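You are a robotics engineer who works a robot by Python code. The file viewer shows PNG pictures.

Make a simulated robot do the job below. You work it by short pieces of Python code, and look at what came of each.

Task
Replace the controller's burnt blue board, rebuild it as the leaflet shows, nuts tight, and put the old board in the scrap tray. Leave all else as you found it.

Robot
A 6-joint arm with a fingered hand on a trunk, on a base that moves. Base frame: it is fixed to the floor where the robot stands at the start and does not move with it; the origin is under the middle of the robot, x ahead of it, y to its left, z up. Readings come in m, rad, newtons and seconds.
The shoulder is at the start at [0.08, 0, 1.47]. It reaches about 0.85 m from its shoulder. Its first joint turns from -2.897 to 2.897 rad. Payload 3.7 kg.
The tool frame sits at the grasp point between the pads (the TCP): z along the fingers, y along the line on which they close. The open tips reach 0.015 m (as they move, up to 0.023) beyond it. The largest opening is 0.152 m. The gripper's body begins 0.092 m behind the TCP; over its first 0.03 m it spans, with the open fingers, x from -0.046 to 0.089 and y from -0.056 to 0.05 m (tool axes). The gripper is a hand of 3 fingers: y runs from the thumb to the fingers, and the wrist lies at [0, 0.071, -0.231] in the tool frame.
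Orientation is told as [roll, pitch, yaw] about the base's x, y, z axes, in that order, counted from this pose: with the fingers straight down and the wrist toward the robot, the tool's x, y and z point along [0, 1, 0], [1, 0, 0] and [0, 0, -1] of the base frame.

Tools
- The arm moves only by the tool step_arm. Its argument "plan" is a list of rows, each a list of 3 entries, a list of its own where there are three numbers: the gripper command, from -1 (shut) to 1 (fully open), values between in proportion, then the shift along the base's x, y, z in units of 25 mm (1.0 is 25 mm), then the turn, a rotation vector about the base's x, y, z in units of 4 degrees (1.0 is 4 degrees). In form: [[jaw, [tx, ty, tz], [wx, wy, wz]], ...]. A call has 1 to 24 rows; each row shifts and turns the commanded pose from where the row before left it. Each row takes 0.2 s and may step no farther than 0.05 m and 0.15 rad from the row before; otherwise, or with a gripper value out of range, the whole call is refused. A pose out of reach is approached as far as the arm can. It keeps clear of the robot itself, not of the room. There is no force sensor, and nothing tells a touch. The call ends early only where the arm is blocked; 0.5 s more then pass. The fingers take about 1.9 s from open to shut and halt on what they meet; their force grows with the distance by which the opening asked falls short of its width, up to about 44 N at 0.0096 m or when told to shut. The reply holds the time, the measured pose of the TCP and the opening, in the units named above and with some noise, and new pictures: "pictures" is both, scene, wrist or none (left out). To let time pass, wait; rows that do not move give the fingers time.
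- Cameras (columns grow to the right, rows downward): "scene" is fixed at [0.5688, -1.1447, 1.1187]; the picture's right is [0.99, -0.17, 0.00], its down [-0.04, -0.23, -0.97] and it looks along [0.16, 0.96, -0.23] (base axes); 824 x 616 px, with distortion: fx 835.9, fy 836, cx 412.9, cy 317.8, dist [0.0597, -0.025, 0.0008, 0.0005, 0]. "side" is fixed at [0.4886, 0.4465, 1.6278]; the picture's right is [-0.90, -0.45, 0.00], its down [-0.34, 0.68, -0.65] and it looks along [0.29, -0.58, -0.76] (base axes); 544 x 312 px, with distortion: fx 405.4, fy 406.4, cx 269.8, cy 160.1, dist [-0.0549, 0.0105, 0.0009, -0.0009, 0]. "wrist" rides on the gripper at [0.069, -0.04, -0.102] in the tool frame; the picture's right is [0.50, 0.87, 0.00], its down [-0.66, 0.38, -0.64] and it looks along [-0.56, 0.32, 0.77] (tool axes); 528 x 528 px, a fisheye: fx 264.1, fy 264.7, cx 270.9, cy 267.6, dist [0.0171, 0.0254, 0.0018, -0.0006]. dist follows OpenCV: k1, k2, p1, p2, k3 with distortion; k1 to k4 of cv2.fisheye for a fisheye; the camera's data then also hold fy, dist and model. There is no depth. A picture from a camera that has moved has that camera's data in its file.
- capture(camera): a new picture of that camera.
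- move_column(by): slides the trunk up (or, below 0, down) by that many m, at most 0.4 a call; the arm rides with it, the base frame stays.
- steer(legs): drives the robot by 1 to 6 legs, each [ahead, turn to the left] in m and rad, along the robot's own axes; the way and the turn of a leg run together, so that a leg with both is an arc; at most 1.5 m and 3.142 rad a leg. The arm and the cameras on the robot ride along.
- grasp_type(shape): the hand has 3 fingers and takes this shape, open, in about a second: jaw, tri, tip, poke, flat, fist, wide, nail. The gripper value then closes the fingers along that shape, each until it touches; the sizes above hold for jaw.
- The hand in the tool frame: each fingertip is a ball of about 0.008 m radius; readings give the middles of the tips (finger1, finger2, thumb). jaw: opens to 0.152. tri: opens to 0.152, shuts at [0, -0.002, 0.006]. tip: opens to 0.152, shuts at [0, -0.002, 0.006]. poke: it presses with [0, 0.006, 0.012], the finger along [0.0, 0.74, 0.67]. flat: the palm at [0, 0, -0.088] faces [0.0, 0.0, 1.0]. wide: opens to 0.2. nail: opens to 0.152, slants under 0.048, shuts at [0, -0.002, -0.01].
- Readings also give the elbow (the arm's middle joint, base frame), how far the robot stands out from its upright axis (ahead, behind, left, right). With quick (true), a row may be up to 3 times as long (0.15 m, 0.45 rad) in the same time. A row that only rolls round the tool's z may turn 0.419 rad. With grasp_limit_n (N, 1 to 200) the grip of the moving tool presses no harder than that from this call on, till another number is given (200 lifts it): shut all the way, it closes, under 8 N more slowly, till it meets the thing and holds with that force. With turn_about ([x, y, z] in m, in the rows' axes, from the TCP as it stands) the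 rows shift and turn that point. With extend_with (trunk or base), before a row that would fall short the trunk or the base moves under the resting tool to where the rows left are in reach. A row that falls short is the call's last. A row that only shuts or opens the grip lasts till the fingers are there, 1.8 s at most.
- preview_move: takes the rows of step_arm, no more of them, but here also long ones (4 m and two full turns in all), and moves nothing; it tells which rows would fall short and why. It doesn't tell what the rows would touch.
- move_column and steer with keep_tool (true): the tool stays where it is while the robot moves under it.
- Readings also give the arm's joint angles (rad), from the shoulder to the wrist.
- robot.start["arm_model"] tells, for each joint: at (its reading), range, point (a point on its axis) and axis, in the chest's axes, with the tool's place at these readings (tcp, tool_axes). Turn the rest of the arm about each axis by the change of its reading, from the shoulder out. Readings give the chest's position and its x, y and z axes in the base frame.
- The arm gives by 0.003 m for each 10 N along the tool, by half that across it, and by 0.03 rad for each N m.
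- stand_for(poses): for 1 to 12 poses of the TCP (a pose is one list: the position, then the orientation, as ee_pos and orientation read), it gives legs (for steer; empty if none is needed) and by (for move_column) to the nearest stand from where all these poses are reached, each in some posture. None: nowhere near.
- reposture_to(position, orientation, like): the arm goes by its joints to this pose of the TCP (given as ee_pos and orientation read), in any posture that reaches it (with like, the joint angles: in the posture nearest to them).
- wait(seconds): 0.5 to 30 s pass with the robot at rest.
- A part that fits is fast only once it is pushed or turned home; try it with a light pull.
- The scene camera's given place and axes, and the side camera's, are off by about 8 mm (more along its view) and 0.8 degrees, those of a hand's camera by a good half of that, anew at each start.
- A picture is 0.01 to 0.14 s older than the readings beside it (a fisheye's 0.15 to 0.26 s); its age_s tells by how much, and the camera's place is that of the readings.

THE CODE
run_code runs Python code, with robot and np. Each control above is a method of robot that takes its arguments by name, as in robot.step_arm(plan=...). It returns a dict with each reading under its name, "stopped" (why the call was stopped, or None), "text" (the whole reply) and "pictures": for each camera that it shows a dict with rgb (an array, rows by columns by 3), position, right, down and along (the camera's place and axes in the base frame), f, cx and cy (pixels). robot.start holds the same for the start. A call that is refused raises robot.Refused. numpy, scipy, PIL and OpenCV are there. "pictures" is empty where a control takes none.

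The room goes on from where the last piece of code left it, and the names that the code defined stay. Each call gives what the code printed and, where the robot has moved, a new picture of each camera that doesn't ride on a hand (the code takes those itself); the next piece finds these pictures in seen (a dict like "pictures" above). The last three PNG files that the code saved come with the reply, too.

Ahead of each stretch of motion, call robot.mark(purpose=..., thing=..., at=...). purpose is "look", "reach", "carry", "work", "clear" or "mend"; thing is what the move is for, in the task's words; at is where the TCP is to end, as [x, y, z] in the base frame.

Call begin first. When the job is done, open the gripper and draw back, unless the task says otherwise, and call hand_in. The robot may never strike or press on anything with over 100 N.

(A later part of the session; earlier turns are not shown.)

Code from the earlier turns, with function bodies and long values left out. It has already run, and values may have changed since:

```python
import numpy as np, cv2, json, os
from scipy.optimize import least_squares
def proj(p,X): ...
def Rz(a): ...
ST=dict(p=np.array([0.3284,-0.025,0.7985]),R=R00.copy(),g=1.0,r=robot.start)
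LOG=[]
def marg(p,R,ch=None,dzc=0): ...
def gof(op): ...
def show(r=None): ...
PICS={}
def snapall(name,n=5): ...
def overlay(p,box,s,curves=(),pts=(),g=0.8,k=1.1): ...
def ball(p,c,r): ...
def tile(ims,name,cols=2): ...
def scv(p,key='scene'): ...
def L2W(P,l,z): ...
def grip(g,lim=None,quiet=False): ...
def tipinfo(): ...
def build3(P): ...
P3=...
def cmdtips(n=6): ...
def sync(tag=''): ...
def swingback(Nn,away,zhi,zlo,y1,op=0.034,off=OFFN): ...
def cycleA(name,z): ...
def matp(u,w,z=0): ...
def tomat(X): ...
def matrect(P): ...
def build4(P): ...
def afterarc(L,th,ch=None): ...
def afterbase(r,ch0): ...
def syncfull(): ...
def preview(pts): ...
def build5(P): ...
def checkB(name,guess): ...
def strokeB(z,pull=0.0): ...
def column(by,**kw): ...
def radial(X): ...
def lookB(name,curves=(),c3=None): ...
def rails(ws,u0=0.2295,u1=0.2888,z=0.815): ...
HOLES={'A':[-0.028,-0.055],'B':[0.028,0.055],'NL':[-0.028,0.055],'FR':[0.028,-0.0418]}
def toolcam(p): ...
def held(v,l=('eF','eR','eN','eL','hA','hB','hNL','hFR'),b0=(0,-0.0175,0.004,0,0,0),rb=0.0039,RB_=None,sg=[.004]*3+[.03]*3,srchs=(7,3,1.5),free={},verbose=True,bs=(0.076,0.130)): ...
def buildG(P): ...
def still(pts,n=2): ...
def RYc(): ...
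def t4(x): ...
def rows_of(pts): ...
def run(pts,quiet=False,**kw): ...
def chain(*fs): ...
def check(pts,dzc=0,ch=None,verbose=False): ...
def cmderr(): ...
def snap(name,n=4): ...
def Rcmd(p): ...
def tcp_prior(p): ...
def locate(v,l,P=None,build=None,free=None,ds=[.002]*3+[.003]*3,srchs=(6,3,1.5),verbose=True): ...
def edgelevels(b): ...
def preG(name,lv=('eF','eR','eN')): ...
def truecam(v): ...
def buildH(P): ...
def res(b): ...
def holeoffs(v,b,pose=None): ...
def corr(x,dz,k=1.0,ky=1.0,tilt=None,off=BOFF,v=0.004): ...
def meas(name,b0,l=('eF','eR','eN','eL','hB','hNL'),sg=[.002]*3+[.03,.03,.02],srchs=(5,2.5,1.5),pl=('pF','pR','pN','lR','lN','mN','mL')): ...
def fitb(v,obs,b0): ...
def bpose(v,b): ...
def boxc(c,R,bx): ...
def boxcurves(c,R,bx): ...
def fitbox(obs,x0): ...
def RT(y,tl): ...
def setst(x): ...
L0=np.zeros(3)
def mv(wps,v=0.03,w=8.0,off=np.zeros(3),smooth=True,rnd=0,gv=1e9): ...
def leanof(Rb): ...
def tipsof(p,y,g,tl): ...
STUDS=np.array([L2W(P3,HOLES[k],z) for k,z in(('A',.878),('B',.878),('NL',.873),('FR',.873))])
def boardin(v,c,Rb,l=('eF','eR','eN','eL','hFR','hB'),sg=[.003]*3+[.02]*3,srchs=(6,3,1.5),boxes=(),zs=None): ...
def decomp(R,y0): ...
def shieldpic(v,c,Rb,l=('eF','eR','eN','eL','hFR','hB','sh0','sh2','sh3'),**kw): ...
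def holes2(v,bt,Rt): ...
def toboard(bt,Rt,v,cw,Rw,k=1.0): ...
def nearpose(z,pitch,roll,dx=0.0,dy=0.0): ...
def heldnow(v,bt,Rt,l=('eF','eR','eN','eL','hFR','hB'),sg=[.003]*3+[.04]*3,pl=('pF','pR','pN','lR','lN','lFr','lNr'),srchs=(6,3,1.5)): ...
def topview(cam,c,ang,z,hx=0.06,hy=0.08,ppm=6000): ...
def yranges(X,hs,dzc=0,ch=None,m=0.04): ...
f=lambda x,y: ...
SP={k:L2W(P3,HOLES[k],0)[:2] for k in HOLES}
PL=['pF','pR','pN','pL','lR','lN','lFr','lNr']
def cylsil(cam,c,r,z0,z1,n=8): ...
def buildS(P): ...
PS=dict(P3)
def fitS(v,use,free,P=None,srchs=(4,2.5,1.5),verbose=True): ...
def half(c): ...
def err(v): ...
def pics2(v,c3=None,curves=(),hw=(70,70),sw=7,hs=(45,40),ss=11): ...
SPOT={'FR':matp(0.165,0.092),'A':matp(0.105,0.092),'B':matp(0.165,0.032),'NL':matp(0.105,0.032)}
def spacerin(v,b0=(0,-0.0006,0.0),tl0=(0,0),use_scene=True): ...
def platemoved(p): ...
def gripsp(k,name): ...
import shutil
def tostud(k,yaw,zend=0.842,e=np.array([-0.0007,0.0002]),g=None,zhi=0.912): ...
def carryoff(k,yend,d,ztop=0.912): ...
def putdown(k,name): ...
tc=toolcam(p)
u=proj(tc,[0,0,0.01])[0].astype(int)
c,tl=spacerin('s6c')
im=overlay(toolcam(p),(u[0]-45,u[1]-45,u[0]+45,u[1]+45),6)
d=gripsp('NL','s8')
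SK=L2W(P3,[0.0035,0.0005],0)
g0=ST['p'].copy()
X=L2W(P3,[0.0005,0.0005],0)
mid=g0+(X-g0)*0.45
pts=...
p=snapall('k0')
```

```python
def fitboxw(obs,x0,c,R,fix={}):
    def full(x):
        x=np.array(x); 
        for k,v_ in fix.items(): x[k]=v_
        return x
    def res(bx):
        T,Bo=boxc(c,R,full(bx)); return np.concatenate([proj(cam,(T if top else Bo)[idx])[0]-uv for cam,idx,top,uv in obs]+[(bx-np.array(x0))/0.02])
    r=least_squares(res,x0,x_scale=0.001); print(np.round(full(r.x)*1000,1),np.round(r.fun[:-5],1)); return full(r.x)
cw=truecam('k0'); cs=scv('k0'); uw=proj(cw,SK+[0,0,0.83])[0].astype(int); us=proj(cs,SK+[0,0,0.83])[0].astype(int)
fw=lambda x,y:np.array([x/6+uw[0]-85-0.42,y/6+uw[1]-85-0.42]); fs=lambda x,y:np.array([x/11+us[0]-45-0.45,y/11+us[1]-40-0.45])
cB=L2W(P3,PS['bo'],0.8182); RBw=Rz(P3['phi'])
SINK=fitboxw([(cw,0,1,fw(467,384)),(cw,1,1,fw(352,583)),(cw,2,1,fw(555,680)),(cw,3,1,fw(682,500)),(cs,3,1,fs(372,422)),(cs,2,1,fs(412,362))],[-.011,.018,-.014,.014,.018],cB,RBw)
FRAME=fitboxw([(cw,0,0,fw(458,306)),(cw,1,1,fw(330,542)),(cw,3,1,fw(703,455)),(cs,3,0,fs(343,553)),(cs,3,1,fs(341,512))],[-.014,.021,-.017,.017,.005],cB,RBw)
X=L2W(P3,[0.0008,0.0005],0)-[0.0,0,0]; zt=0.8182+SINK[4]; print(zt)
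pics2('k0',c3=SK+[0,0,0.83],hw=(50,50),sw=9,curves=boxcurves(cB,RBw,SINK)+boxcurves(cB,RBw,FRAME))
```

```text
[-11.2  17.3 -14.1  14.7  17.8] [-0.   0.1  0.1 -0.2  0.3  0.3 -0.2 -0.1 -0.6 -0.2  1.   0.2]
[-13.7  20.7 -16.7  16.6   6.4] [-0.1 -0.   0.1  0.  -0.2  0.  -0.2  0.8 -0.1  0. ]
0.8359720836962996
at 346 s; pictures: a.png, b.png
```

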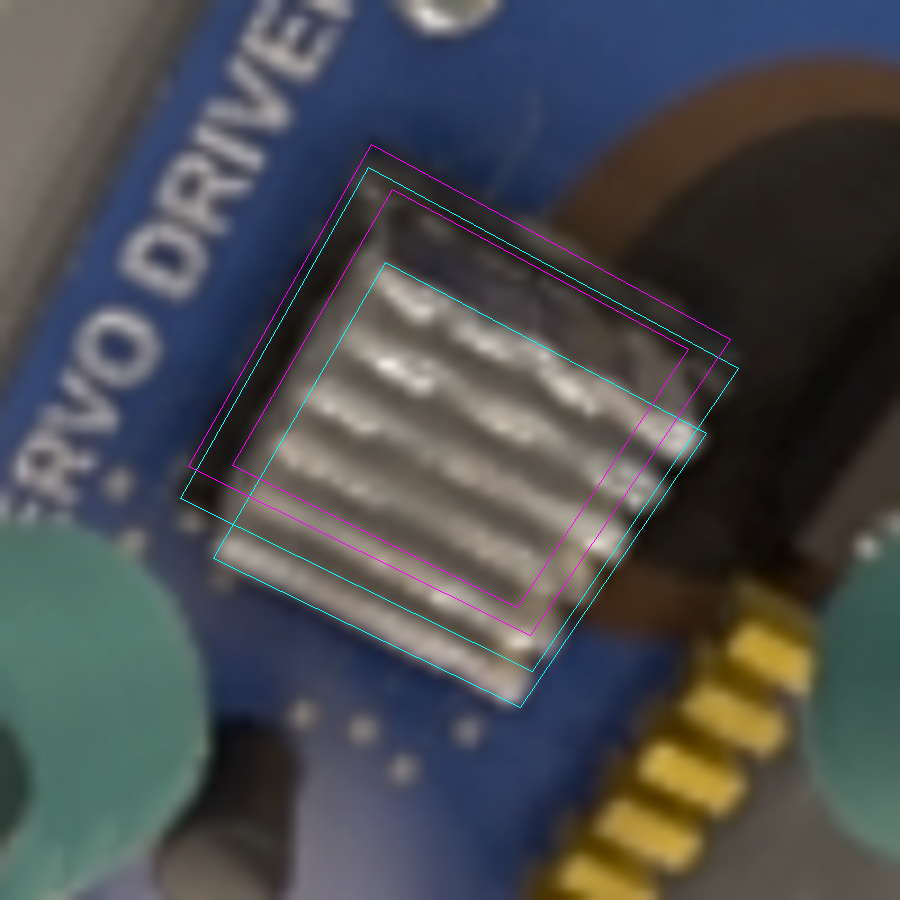

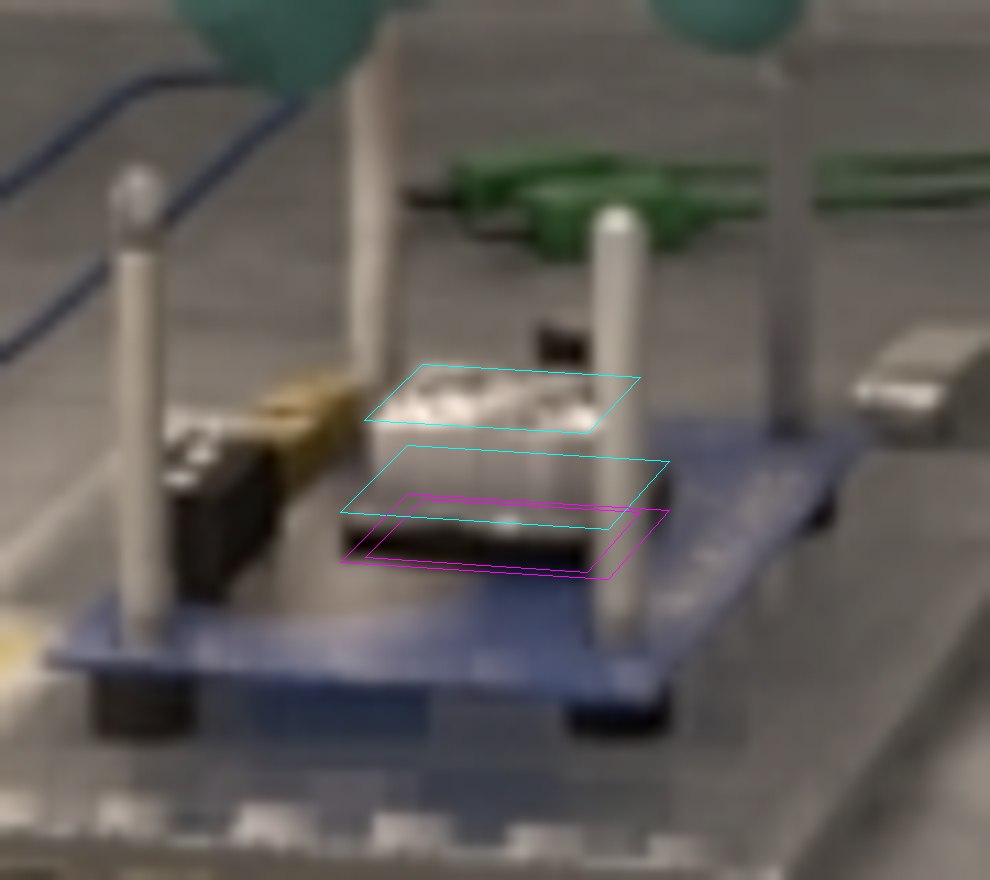

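```python
X=L2W(P3,[0.0004,0.0007],0)+[0.0004,0,0]
pts=mv([(X+[0,0,0.848],None,gof(0.040),None,0.014),(X+[0,0,0.838],None,None,None,0.006)]); run(still(pts,2),quiet=True)
p=snapall('k1'); Q,t,R=locate('k1',PL,P3,build3,ds=[.002]*3+[.003,.003,.005])
print('TCP local',np.round((t-np.r_[P3['c'],0])@RBw*1000,1)); pics2('k1',hw=(90,80),sw=6); shutil.copy('a.png','c.png')
assert np.abs(((t-np.r_[P3['c'],0])@RBw)[:2]-[0.0004,0.0007]).max()<0.0018
grip(gof(0.030),6,quiet=True); run(still([(ST['p'],ST['yaw'],ST['g'],ST['tilt'])],0)); tipinfo(); sync('grip')
p=snapall('k2'); Q,t,R=locate('k2',PL,P3,build3,ds=[.002]*3+[.003,.003,.005]); pics2('k2',hw=(90,80),sw=6,curves=boxcurves(cB,RBw,SINK)[:1])
```

```text
k1 pF:-0.0/0.1(14) pR:-0.1/0.2(14) pN:-0.9/0.9(11) pL:0.2/0.2(7) lR:0.3/0.3(7) lN:0.1/0.1(13) lFr:0.3/0.3(5) lNr:0.2/0.2(5)
k1 true-cmd mm [ 2.64 -0.59  4.9 ] +- [0.19 0.19 0.23] rot deg [-0.06  0.04 -0.25]
TCP local [  3.4   1.3 842.9]
Traceback (most recent call last):
  File "code111", line 6, in <module>
    assert np.abs(((t-np.r_[P3['c'],0])@RBw)[:2]-[0.0004,0.0007]).max()<0.0018
           ^^^^^^^^^^^^^^^^^^^^^^^^^^^^^^^^^^^^^^^^^^^^^^^^^^^^^^^^^^^^^^^^^^^
AssertionError
at 349 s; pictures: scene, side, a.png, b.png, c.png
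```

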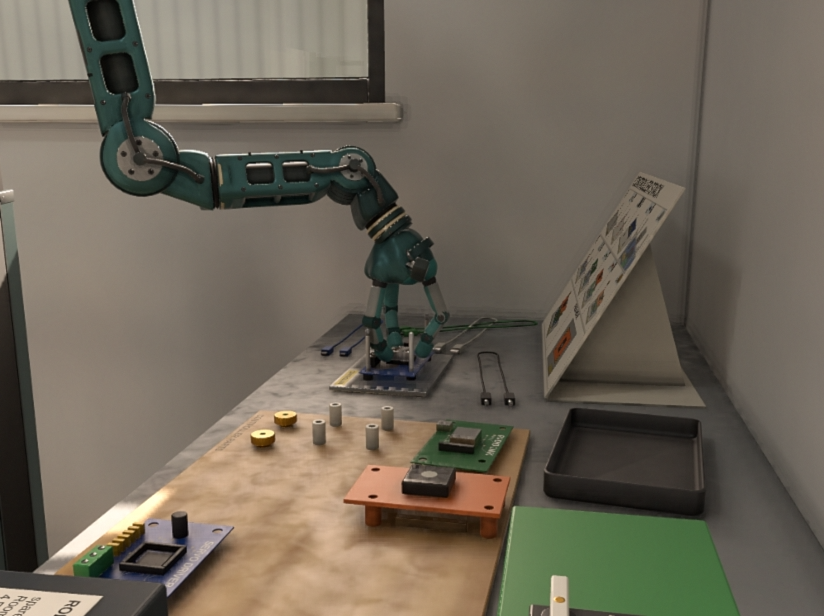

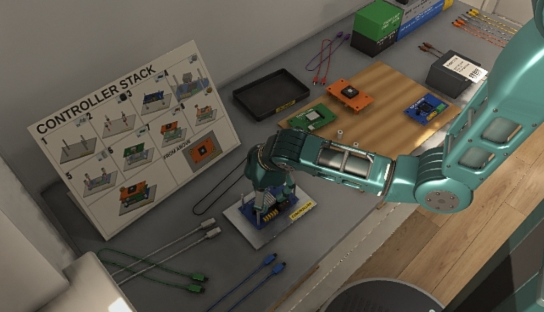

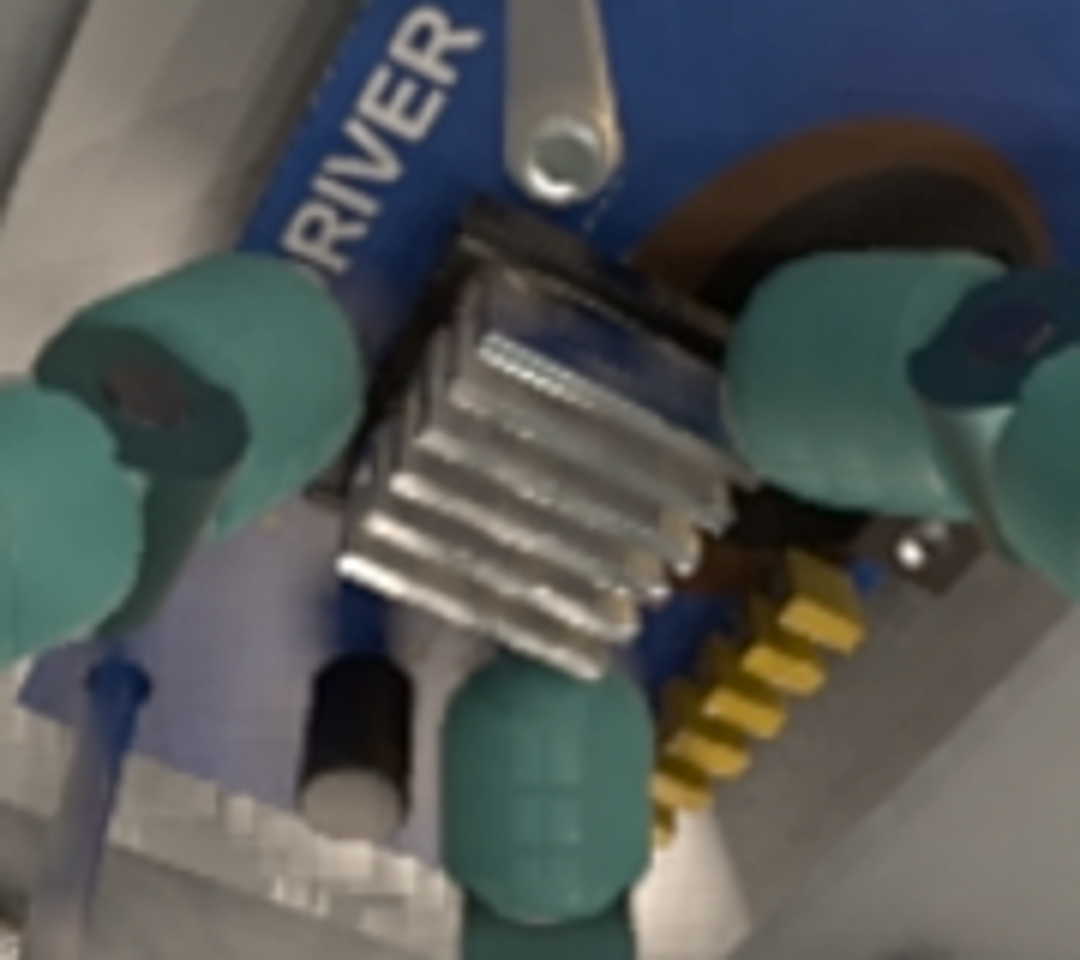

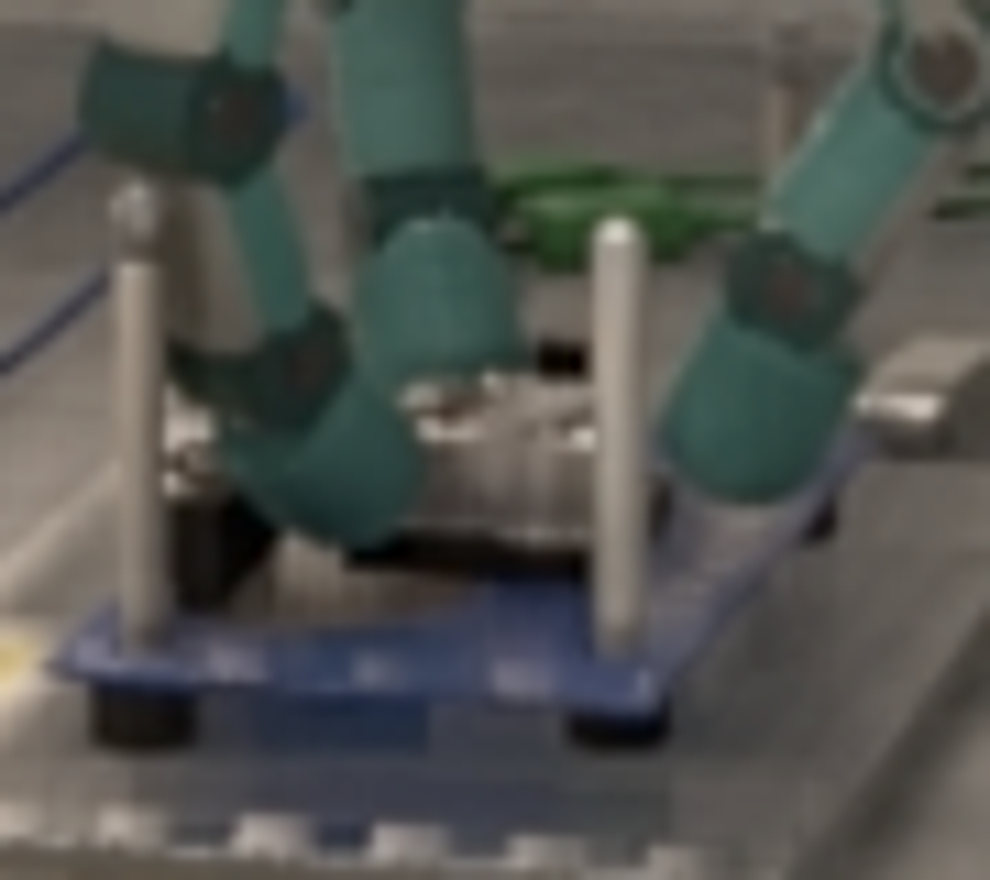

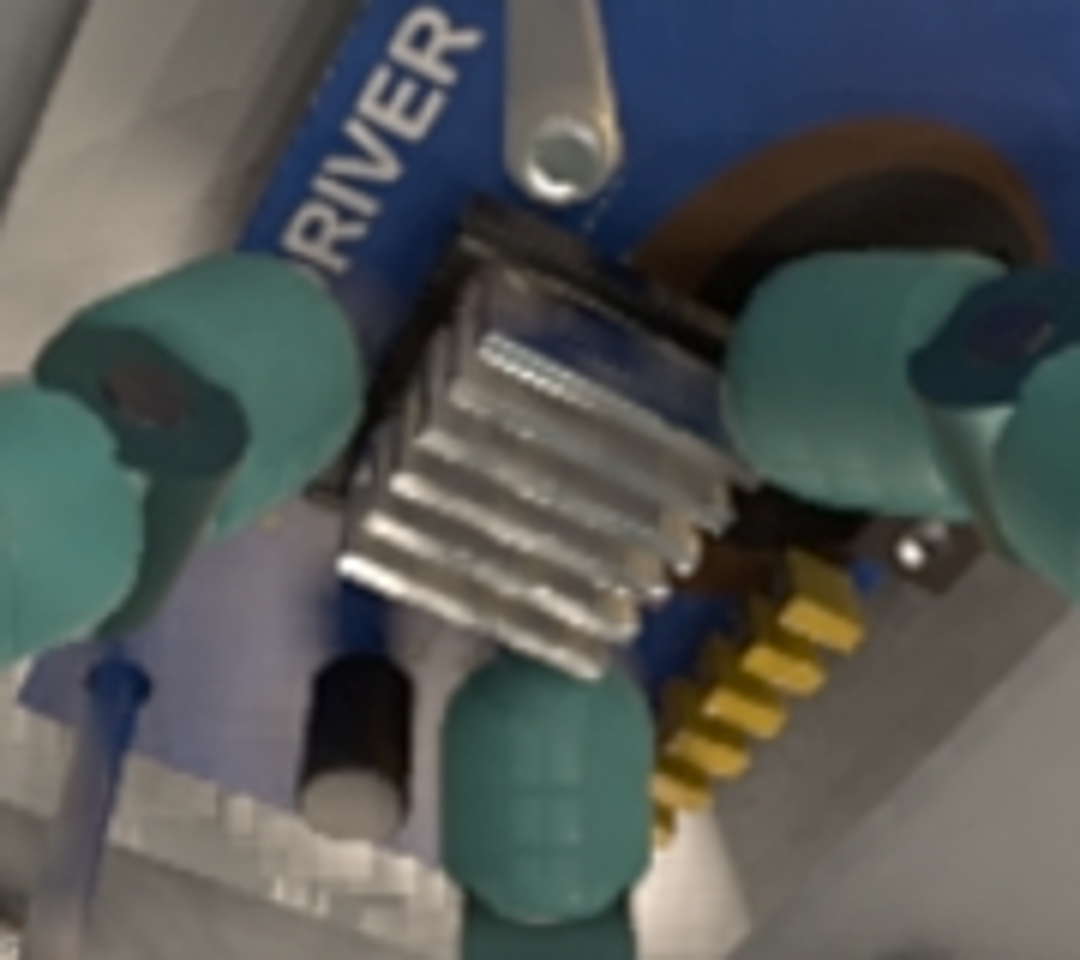

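```python
show(); tipinfo(); print(np.round(cmderr()*1000,1)); platemoved(PICS['k1'])
sd_=scv('k1','side'); u=proj(sd_,np.r_[P3['c'],0.86])[0].astype(int); overlay(sd_,(u[0]-45,u[1]-45,u[0]+45,u[1]+40),10,pts=STUDS).save('a.png')
overlay(truecam('k1'),(130,40,480,400),3,pts=STUDS).save('b.png')
# finger outline (side view of the thumb in k0) in the tool frame
v='k0'; t,R=PICS[v]['pose']; s=scv(v)
cur=[]
for y in np.arange(-0.08,0.001,0.01): cur.append(np.array([t+R@[0,y,z] for z in(-0.09,0.02)]))
for z in np.arange(-0.09,0.021,0.01): cur.append(np.array([t+R@[0,y,z] for y in(-0.08,0)]))
u=proj(s,t)[0].astype(int); overlay(s,(u[0]-10,u[1]-80,u[0]+70,u[1]+22),9,cur).save('c.png')
```

```text
t 348.6 cmd [ 0.7381 -0.0418  0.838 ] 157.4 | d(mm) [ 2.6 -1.4  3.3] ori [  0.2   0.1 157.3] open 0.038 stop None chest z 1.439
tips [[22.8, 12.5, 5.4], [-20.8, 12.5, 5.2], [0.4, -28.4, 6.4]] centre [ 1.  -2.1] r 26.3
[0.3 0.2 0.1]
plate shift px (scene) [ 0.73 -0.06] [ 1.13 -0.22]
at 349 s; pictures: scene, side, a.png, b.png, c.png
```

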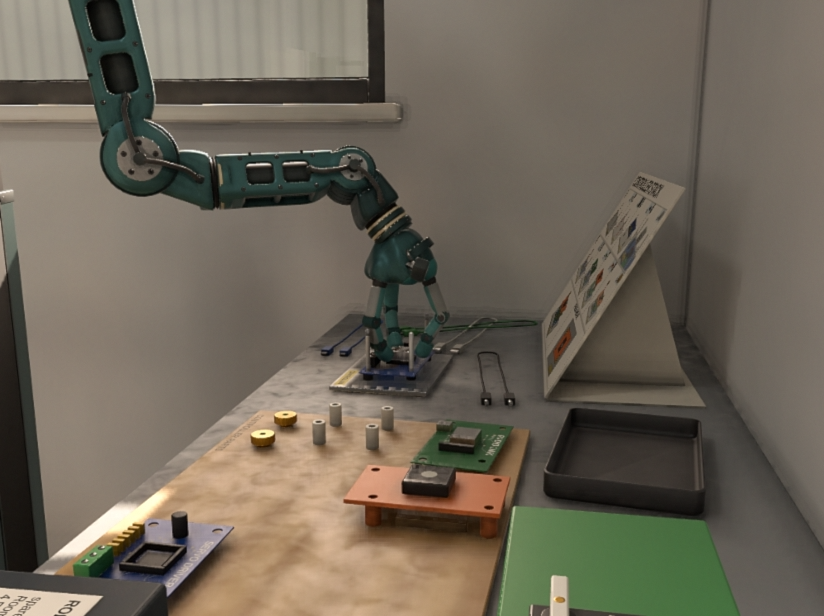

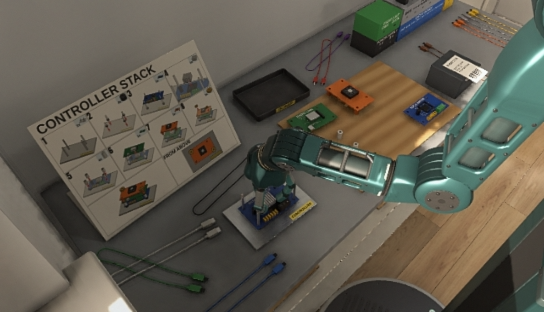

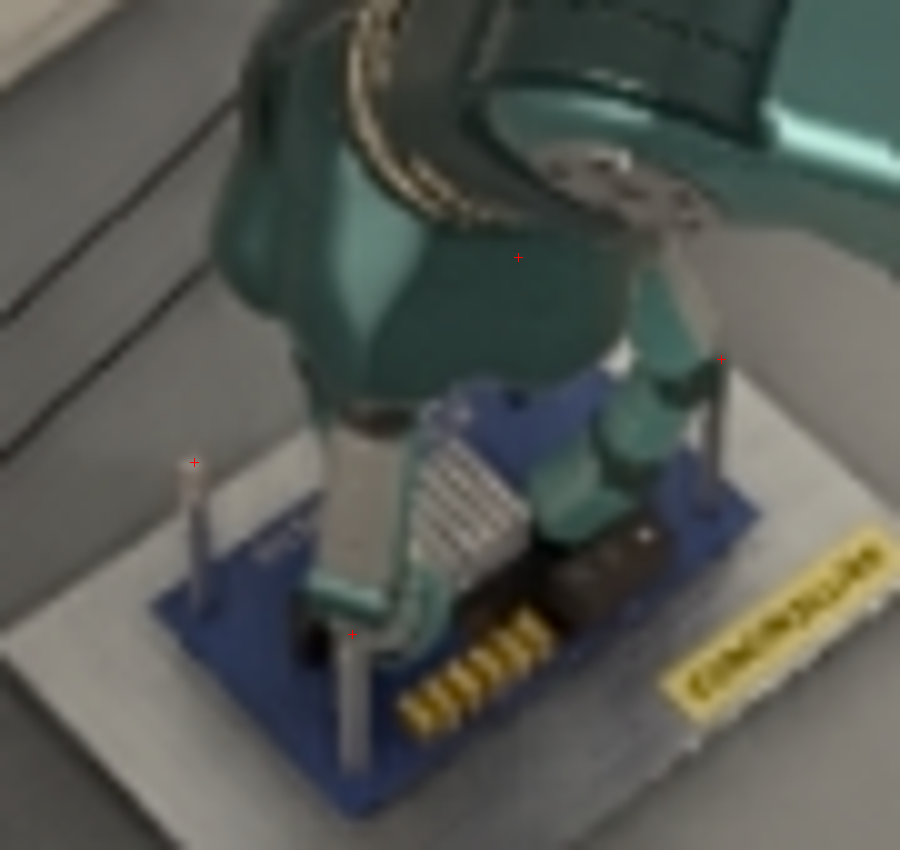

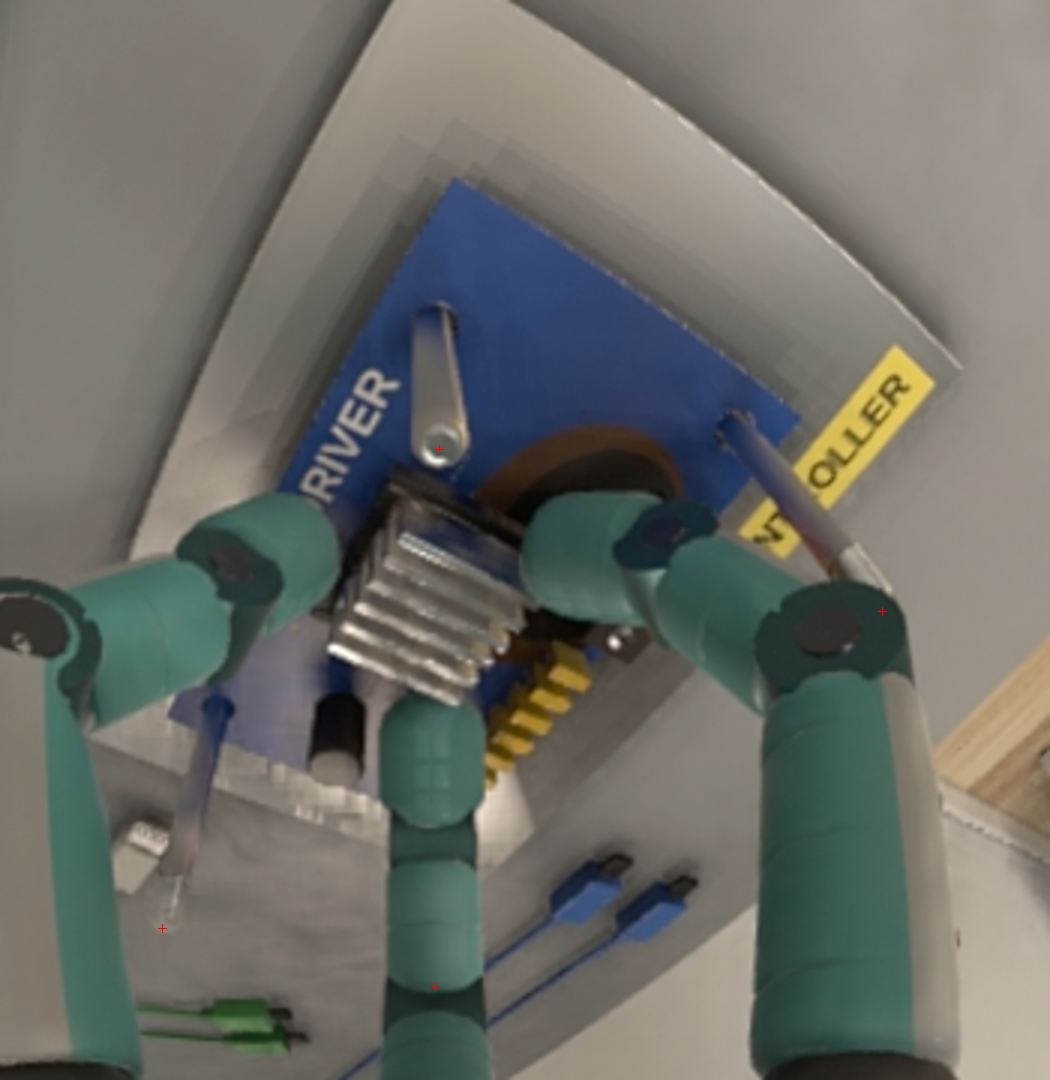

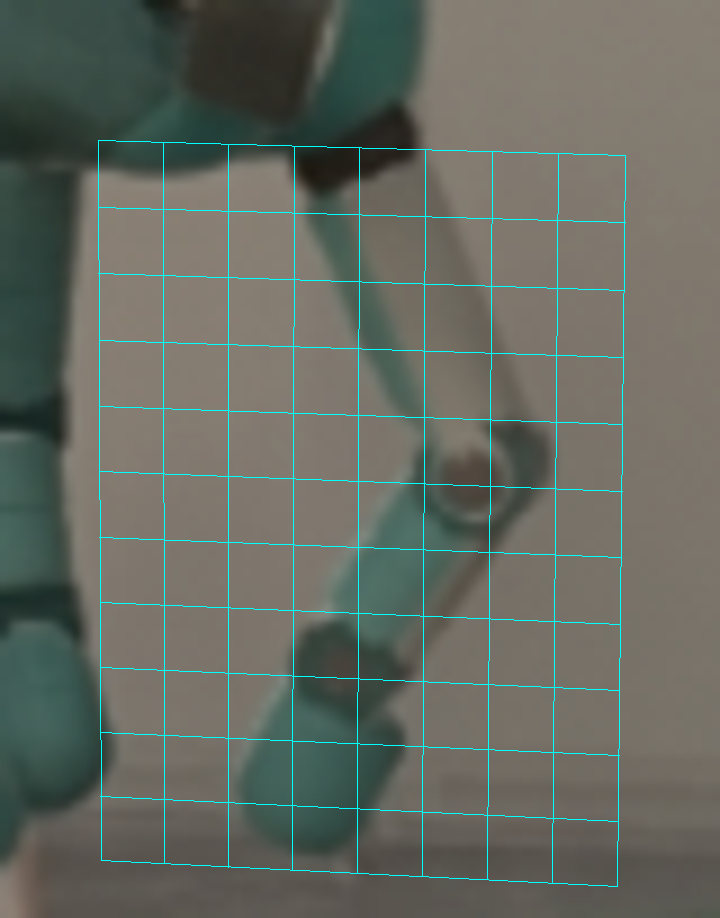

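```python
def fingerpts(r):
    "surface points (radial, lateral, tool z) of one digit whose tip ball is at radius r"
    tip=np.array([r,0.006]); a=np.radians(np.interp(r,[.012,.0295,.055,.068],[47,33,18,10]))
    dj=tip+0.0215*np.array([np.sin(a),-np.cos(a)])+[0.0,0]; base=np.array([0.039,-0.090])
    L1_,L2_=0.052,0.035; d=dj-base; D=np.linalg.norm(d); x=(L1_**2-L2_**2+D*D)/(2*D); h=np.sqrt(max(L1_**2-x*x,0)); u=d/D; mj=base+x*u+h*np.array([u[1],-u[0]])
    ax=(dj-tip)/np.linalg.norm(dj-tip); back=np.array([-ax[1],ax[0]]); back*=np.sign(back[0])
    S=[]   # spheres (radial, lateral, z, radius)
    for s_ in (0,0.005,0.010): 
        c=tip+ax*s_; S+=[(c[0],l,c[1],0.008) for l in(-0.002,0.002)]
        c=tip+ax*s_+back*0.005-ax*0.002; S+=[(c[0],l,c[1],0.007) for l in(-0.0035,0.0035)]
    for A_,B_ in((dj,mj),(mj,base)):
        for s_ in np.linspace(0,1,9): c=A_+(B_-A_)*s_; S+=[(c[0],l,c[1],0.008) for l in(-0.002,0.002)]
    for l in(-0.007,0.007):
        for an in np.linspace(0,2*np.pi,12,endpoint=False): S.append((mj[0]+0.006*np.cos(an),l,mj[1]+0.006*np.sin(an),0.0025))
    return np.array(S)
def handS(p,R,op):
    S=fingerpts(op/2+0.008); out=[]
    for an in(30,150,270):
        e=np.array([np.cos(np.radians(an)),np.sin(np.radians(an)),0]); l=np.array([-e[1],e[0],0])
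        out.append(np.c_[p+(S[:,:1]*e+S[:,1:2]*l+S[:,2:3]*[0,0,1])@R.T,S[:,3]])
    return np.concatenate(out)
BOX={'term':(-.036,-.0245,-.033,-.003,.0113),'pins':(-.035,-.0255,.002,.042,.0085),'frame':(-.0137,.0207,-.017,.017,.0055),'board':(-.038,.038,-.065,.065,0.0)}
def clear(p,R,op,zb=0.8182,studs=True,cap=True,c=None,Rb=None):
    S=handS(p,R,op); c=np.r_[P3['c'],zb] if c is None else c; Rb=RBw if Rb is None else Rb; L=(S[:,:3]-c)@Rb; o={}
    for k,(x0,x1,y0,y1,h) in BOX.items():
        q=np.clip(L,[x0,y0,-0.0016],[x1,y1,h]); o[k]=np.min(np.linalg.norm(L-q,axis=1)-S[:,3])
    def cyl(L,xy_,r,top):
        dr=np.maximum(np.linalg.norm(L[:,:2]-xy_,axis=1)-r,0); return np.min(np.hypot(dr,np.maximum(L[:,2]-top,0))-S[:,3])
    if cap: o['cap']=cyl(L,[.0036,.040],0.0055,0.018)
    if studs:
        Ls=(S[:,:3]-np.r_[P3['c'],0])@RBw
        for k,z in(('A',.8775),('B',.8775),('NL',.873),('FR',.873)): o[k]=min(cyl(Ls,HOLES[k],0.003,z-0.002),cyl(Ls,HOLES[k],0.0017,z))
    return {k:round(v_*1000,1) for k,v_ in o.items()}
S=handS(*PICS['k0']['pose'],0.0434); s=scv('k0'); u=proj(s,PICS['k0']['pose'][0])[0].astype(int)
overlay(s,(u[0]-45,u[1]-80,u[0]+70,u[1]+22),8,[ball(s,q[:3],q[3]) for q in S[2*len(S)//3:]]).save('a.png')
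print('now',clear(*PICS['k1']['pose'],0.040))
for y in (165,168,170,172,175):
  for ln in (0,3,6):
    lv=RBw@[0,ln,0]; R=RT(y,lv); pt=L2W(P3,[0.0012,0.0027],0.8335)-R@[0,0,0.006]
    print(y,ln,np.round(pt[2],4),'m',round(marg(pt,R)[1],3),round(marg(pt+[0,0,.06],R)[1],3),{k:v_ for k,v_ in clear(pt,R,0.040).items() if v_<5})
```

```text
now {'term': np.float64(2.7), 'pins': np.float64(5.0), 'frame': np.float64(4.2), 'board': np.float64(7.2), 'cap': np.float64(3.3), 'A': np.float64(-0.3), 'B': np.float64(34.5), 'NL': np.float64(-0.0), 'FR': np.float64(29.9)}
165 0 0.8395 m 0.309 0.241 {'term': np.float64(3.2), 'pins': np.float64(-1.5), 'frame': np.float64(2.3), 'board': np.float64(3.8), 'A': np.float64(-1.7), 'NL': np.float64(-1.6)}
165 3 0.8395 m 0.271 0.215 {'term': np.float64(3.4), 'pins': np.float64(-1.1), 'frame': np.float64(2.8), 'board': np.float64(2.2), 'A': np.float64(-0.2), 'NL': np.float64(-1.0)}
165 6 0.8395 m 0.238 0.193 {'term': np.float64(3.3), 'pins': np.float64(-0.4), 'frame': np.float64(2.5), 'board': np.float64(0.6), 'A': np.float64(1.5), 'NL': np.float64(0.1)}
168 0 0.8395 m 0.232 0.175 {'term': np.float64(4.7), 'pins': np.float64(-2.5), 'frame': np.float64(2.9), 'board': np.float64(3.8), 'A': np.float64(-2.0), 'NL': np.float64(0.5)}
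168 3 0.8395 m 0.197 0.151 {'term': np.float64(4.9), 'pins': np.float64(-1.9), 'frame': np.float64(3.3), 'board': np.float64(2.2), 'A': np.float64(0.3), 'NL': np.float64(0.6)}
168 6 0.8395 m 0.167 0.131 {'term': np.float64(4.7), 'pins': np.float64(-1.1), 'frame': np.float64(2.2), 'board': np.float64(0.6), 'A': np.float64(2.7), 'NL': np.float64(1.2)}
170 0 0.8395 m 0.18 0.13 {'pins': np.float64(-3.1), 'frame': np.float64(3.3), 'board': np.float64(3.8), 'A': np.float64(-1.0), 'NL': np.float64(2.1)}
170 3 0.8395 m 0.146 0.108 {'pins': np.float64(-2.4), 'frame': np.float64(3.2), 'board': np.float64(2.2), 'A': np.float64(1.5), 'NL': np.float64(2.0)}
170 6 0.8395 m 0.118 0.09 {'pins': np.float64(-1.4), 'frame': np.float64(2.1), 'board': np.float64(0.6), 'A': np.float64(4.0), 'NL': np.float64(2.3)}
172 0 0.8395 m 0.127 0.085 {'pins': np.float64(-3.6), 'frame': np.float64(3.7), 'board': np.float64(3.8), 'A': np.float64(0.7), 'NL': np.float64(3.8)}
172 3 0.8395 m 0.096 0.065 {'pins': np.float64(-2.8), 'frame': np.float64(3.0), 'board': np.float64(2.2), 'A': np.float64(3.2), 'NL': np.float64(3.5)}
172 6 0.8395 m 0.07 0.048 {'pins': np.float64(-1.7), 'frame': np.float64(1.9), 'board': np.float64(0.6), 'NL': np.float64(3.6)}
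175 0 0.8395 m 0.046 0.017 {'pins': np.float64(-4.3), 'frame': np.float64(3.5), 'board': np.float64(3.8), 'A': np.float64(3.7)}
175 3 0.8395 m 0.018 -0.001 {'pins': np.float64(-3.1), 'frame': np.float64(2.5), 'board': np.float64(2.2)}
175 6 0.8395 m -0.005 -0.015 {'pins': np.float64(-1.9), 'frame': np.float64(1.6), 'board': np.float64(0.7)}
at 349 s; pictures: a.png
```

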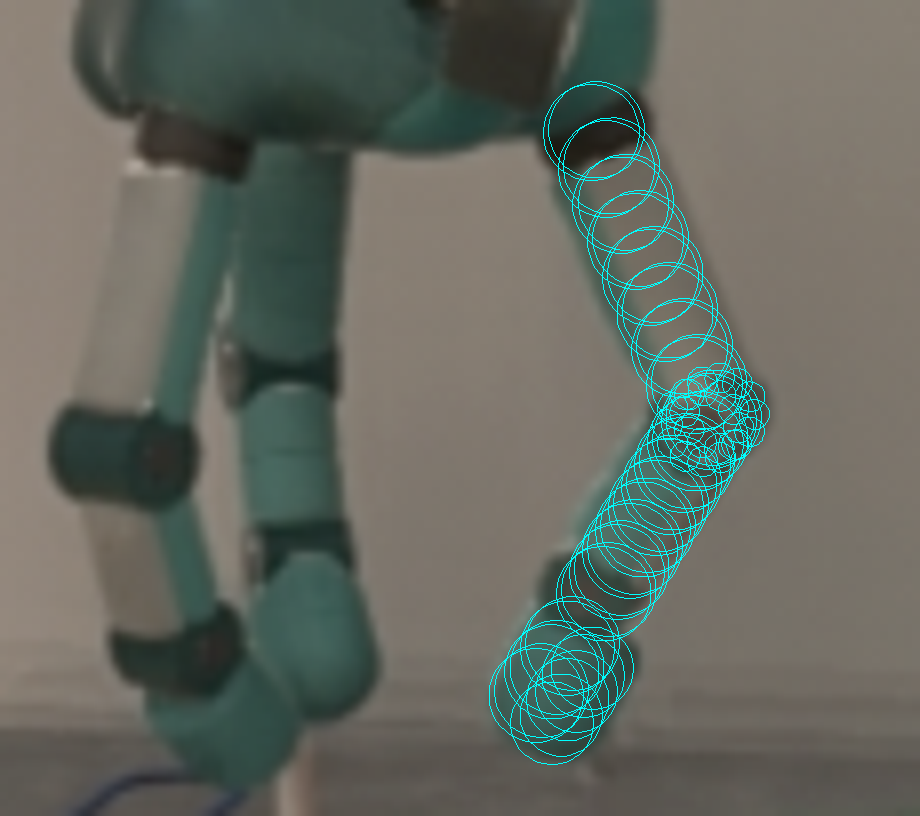

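```python
from scipy.optimize import minimize
def clearv(p,R,op,**kw):
    S=handS(p,R,op); L=(S[:,:3]-np.r_[P3['c'],0.8182])@RBw; o=[]
    for k,(x0,x1,y0,y1,h) in BOX.items():
        q=np.clip(L,[x0,y0,-0.0016],[x1,y1,h]); o.append(np.min(np.linalg.norm(L-q,axis=1)-S[:,3]))
    def cyl(xy_,r,top):
        dr=np.maximum(np.linalg.norm(L[:,:2]-xy_,axis=1)-r,0); return np.min(np.hypot(dr,np.maximum(L[:,2]+0.8182-top,0))-S[:,3])
    o.append(cyl([.0036,.040],0.0055,0.8362))
    for k,z in(('A',.8775),('B',.8775),('NL',.873),('FR',.873)): o.append(min(cyl(HOLES[k],0.003,z-0.002),cyl(HOLES[k],0.0017,z)))
    return np.array(o)*1000
def sinkgrip(x,op=0.040):
    lv=RBw@[x[4],x[5],0]; R=RT(x[3],lv); pt=L2W(P3,x[:2]/1000,0.836-x[2]/1000)-R@[0,0,0.006]
    T=(tipsof(pt,x[3],gof(op),lv)-np.r_[P3['c'],0])@RBw; q=np.clip(T[:,:2],[-.0108,-.0133],[.0172,.0147]); gap=(np.linalg.norm(T[:,:2]-q,axis=1)-0.008)*1000
    return pt,R,lv,gap,(0.836-T[:,2])*1000,np.degrees(np.arctan2(*(T[:,:2]-q).T[::-1]))
def cost(x,yl):
    pt,R,lv,gap,dep,nr=sinkgrip(x); c=clearv(pt,R,0.040)
    return -min(c.min(),2.5)-0.7*min(dep.min(),2.5)+0.8*np.ptp(gap)+0.004*(x[4]**2+x[5]**2)+max(0,x[3]-yl[1])+max(0,yl[0]-x[3])
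for y0,yl in((160,(150,165)),(170,(160,172)),(180,(172,188)),(187,(183,192)),(127,(110,140))):
    best=min((minimize(cost,[1,1,2,y0,a,b],args=(yl,),method='Powell',options=dict(maxfev=700)) for a,b in((0,0),(3,6))),key=lambda r:r.fun); x=best.x
    pt,R,lv,gap,dep,nr=sinkgrip(x); print(np.round(x,1),'gap',np.round(gap,1),'depth',np.round(dep,1),'normals',np.round(nr),'clear',np.round(clearv(pt,R,0.040),1),'m',round(marg(pt,R)[1],2),round(marg(pt+[0,0,.06],R)[1],2))
```

```text
[  0.2   1.    4.  160.6  -0.3   6.1] gap [2.8 2.7 2.8] depth [2.5 2.5 7. ] normals [-98. 114.   0.] clear [ 0.2 -0.9  0.9 -0.9  8.3 -0.8 38.8 -0.9 31. ] m 0.34 0.28
[  0.8   2.3  -0.8 168.7   2.8   6. ] gap [2.9 2.9 2.9] depth [-0.4 -3.7  1.9] normals [-90. 128.   0.] clear [ 4.9  2.5  4.   4.  11.6  2.8 32.9  5.6 25.7] m 0.12 0.1
[  1.7   3.3  -1.  176.4   3.    6. ] gap [2.9 2.9 2.9] depth [-0.1 -4.1  1.3] normals [-90. 141.   0.] clear [ 9.5  2.5  3.8  4.5 14.2 10.5 27.4  9.3 19.3] m -0.07 -0.06
[  3.1   4.   -1.  186.7   3.    6.1] gap [2.6 2.6 2.6] depth [ 0.5 -4.2  0.9] normals [-90. 161.  17.] clear [14.1  2.5  4.5  4.9 17.2 21.7 20.7 16.2  9.7] m 0.06 0.01
[  3.3  -2.6   0.3 126.8   2.9   6. ] gap [2.6 2.6 2.6] depth [-1.5 -1.   3.6] normals [-163.   90.  -19.] clear [-2.9 11.   2.   2.4 -2.9 13.7  7.8 23.9  8.2] m 0.68 0.48
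at 349 s; pictures: none, as the robot has not moved
```

```python
ims=[]
for v in('k0','k1','s8','s4'):
    ims.append(topview(truecam(v),cB,P3['phi'],0.8182+0.007,hx=0.045,hy=0.06,ppm=6000))
tile(ims,'a.png',2)
ims=[]
for v in('k0','s6','s8','s4'):
    ims.append(topview(truecam(v),cB,P3['phi'],0.8182+0.016,hx=0.045,hy=0.06,ppm=6000))
tile(ims,'b.png',2)
```

```text
at 349 s; pictures: a.png, b.png
```

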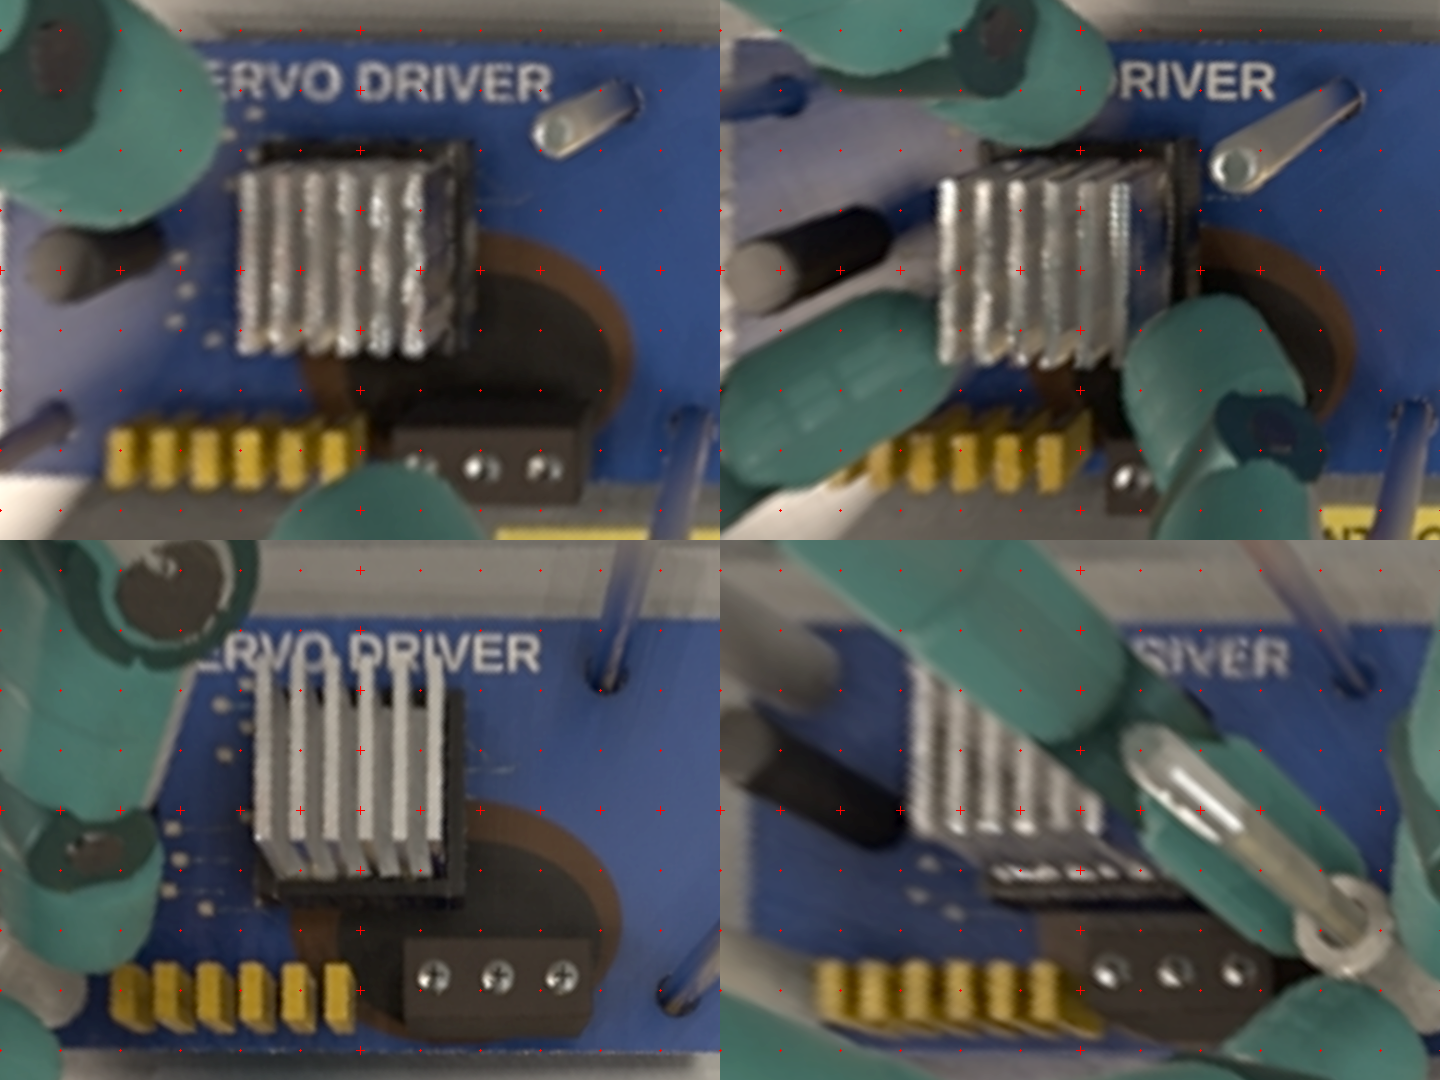

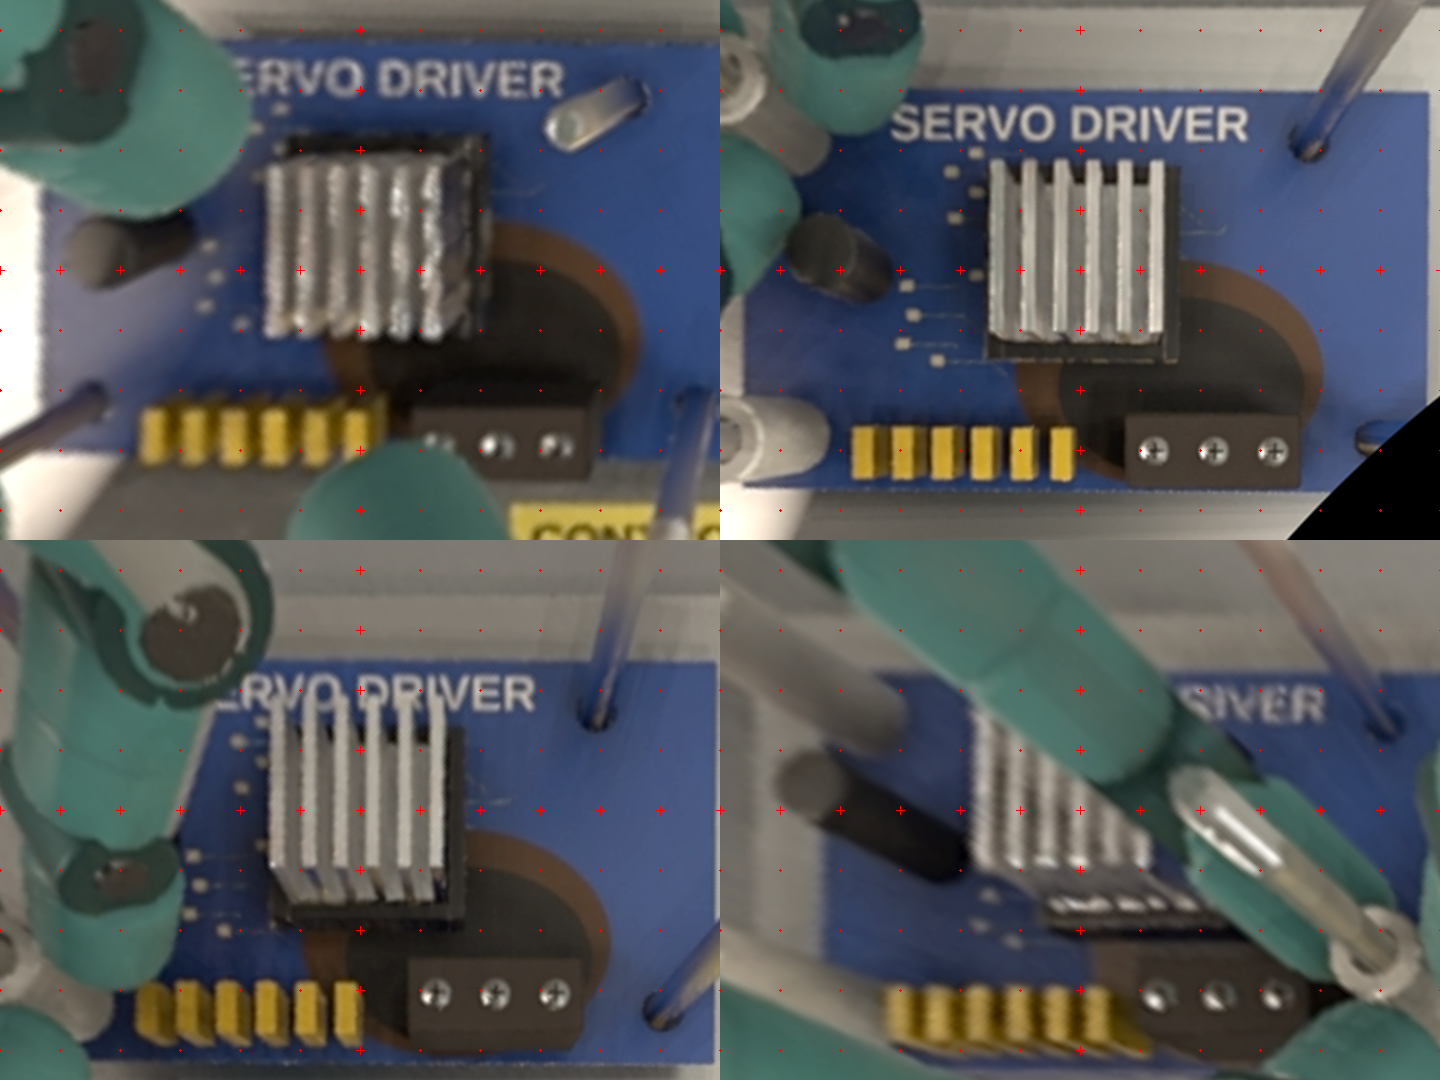

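```python
BOX={'term':(-.037,-.024,-.0365,-.0065,.012),'pins':(-.0353,-.026,.002,.0415,.008),'frame':(-.0137,.0207,-.0167,.0177,.0055),'board':(-.038,.038,-.065,.065,0.0)}
def sinkgrip(x,op=0.039):
    lv=RBw@[x[4],x[5],0]; R=RT(x[3],lv); pt=L2W(P3,x[:2]/1000,0.8355-x[2]/1000)-R@[0,0,0.006]
    T=(tipsof(pt,x[3],gof(op),lv)-np.r_[P3['c'],0])@RBw; q=np.clip(T[:,:2],[-.0105,-.0134],[.0177,.0148]); gap=(np.linalg.norm(T[:,:2]-q,axis=1)-0.008)*1000
    return pt,R,lv,gap,(0.8355-T[:,2])*1000,np.degrees(np.arctan2(*(T[:,:2]-q).T[::-1]))
def cost(x5,y):
    x=np.r_[x5[:3],y,x5[3:]]; pt,R,lv,gap,dep,nr=sinkgrip(x); c=clearv(pt,R,0.039)
    return 3*np.sum(np.maximum(0,0.8-c)**2)+np.sum(np.maximum(0,2.0-dep)**2)*0.3+1.0*np.var(gap)+0.003*(x[4]**2+x[5]**2)
RES={}
for y in (150,154,157.4,161,164,167,170,172):
    best=min((minimize(cost,[1,1,1,a,b],args=(y,),method='Nelder-Mead',options=dict(maxfev=900,initial_simplex=np.r_[[[1,1,1,a,b]],np.array([1,1,1,a,b])+np.diag([1,1,1,3,3])])) for a,b in((0,2),(0,8))),key=lambda r:r.fun); x=np.r_[best.x[:3],y,best.x[3:]]; RES[y]=x
    pt,R,lv,gap,dep,nr=sinkgrip(x); print(round(best.fun,1),np.round(x,1),'gap',np.round(gap,1),'depth',np.round(dep,1),'normals',np.round(nr),'clear',np.round(clearv(pt,R,0.039),1),'m',round(marg(pt,R)[1],2),round(marg(pt+[0,0,.06],R)[1],2))
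```

```text
11.3 [  4.1  -2.5   0.9 150.   -2.9   2. ] gap [3.1 0.1 5.7] depth [-0.8  1.8  1.7] normals [-101.   90.    0.] clear [-0.   8.3  1.5  3.7  0.1  0.7 29.8  0.8 22.2] m 0.63 0.52
3.3 [  3.5   0.    2.7 154.   -1.5   4.4] gap [1.6 1.8 5.2] depth [1.  2.4 4.8] normals [-96.  90.   0.] clear [ 0.6  5.7  2.5  0.7  1.7  0.7 31.9  0.8 26.8] m 0.51 0.42
2.1 [  2.3   0.7   2.2 157.4  -0.5   5.5] gap [1.7 1.8 4. ] depth [0.6 1.1 4.8] normals [-95.  95.   0.] clear [ 0.7  3.5  3.3  0.7  4.7  0.7 35.   0.7 29.2] m 0.42 0.34
1.6 [  1.6   1.3   2.1 161.   -0.1   5.8] gap [2.  1.8 3.3] depth [0.8 0.6 4.9] normals [-90. 108.   0.] clear [ 1.6  1.9  2.7  0.7  7.1  0.7 37.8  0.7 29.4] m 0.33 0.27
1.3 [  1.7   1.8   2.2 164.    0.2   5.5] gap [2.  2.  3.2] depth [1.2 0.6 4.8] normals [-90. 114.   0.] clear [ 3.   0.9  2.6  0.7  8.6  0.7 36.3  0.7 27.8] m 0.26 0.21
1.5 [  2.5   2.4   2.5 167.    0.8   4.9] gap [1.9 1.9 3.8] depth [2.  0.7 4.7] normals [-90. 117.   0.] clear [ 5.1  0.6  3.   0.8  9.2  1.5 34.   1.5 25.5] m 0.19 0.15
2.5 [  2.9   2.9   2.2 170.    1.1   5.5] gap [1.9 1.8 3.9] depth [1.9 0.  4.6] normals [-90. 121.   0.] clear [ 7.   0.5  3.1  0.8 10.   4.7 31.9  3.2 22.9] m 0.11 0.08
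3.0 [  3.1   3.2   2.  172.    1.3   5.9] gap [1.9 1.8 3.8] depth [ 1.9 -0.4  4.6] normals [-90. 125.   0.] clear [ 8.2  0.5  3.1  0.8 10.7  7.1 30.4  4.3 21.2] m 0.05 0.04
at 349 s; pictures: none, as the robot has not moved
```

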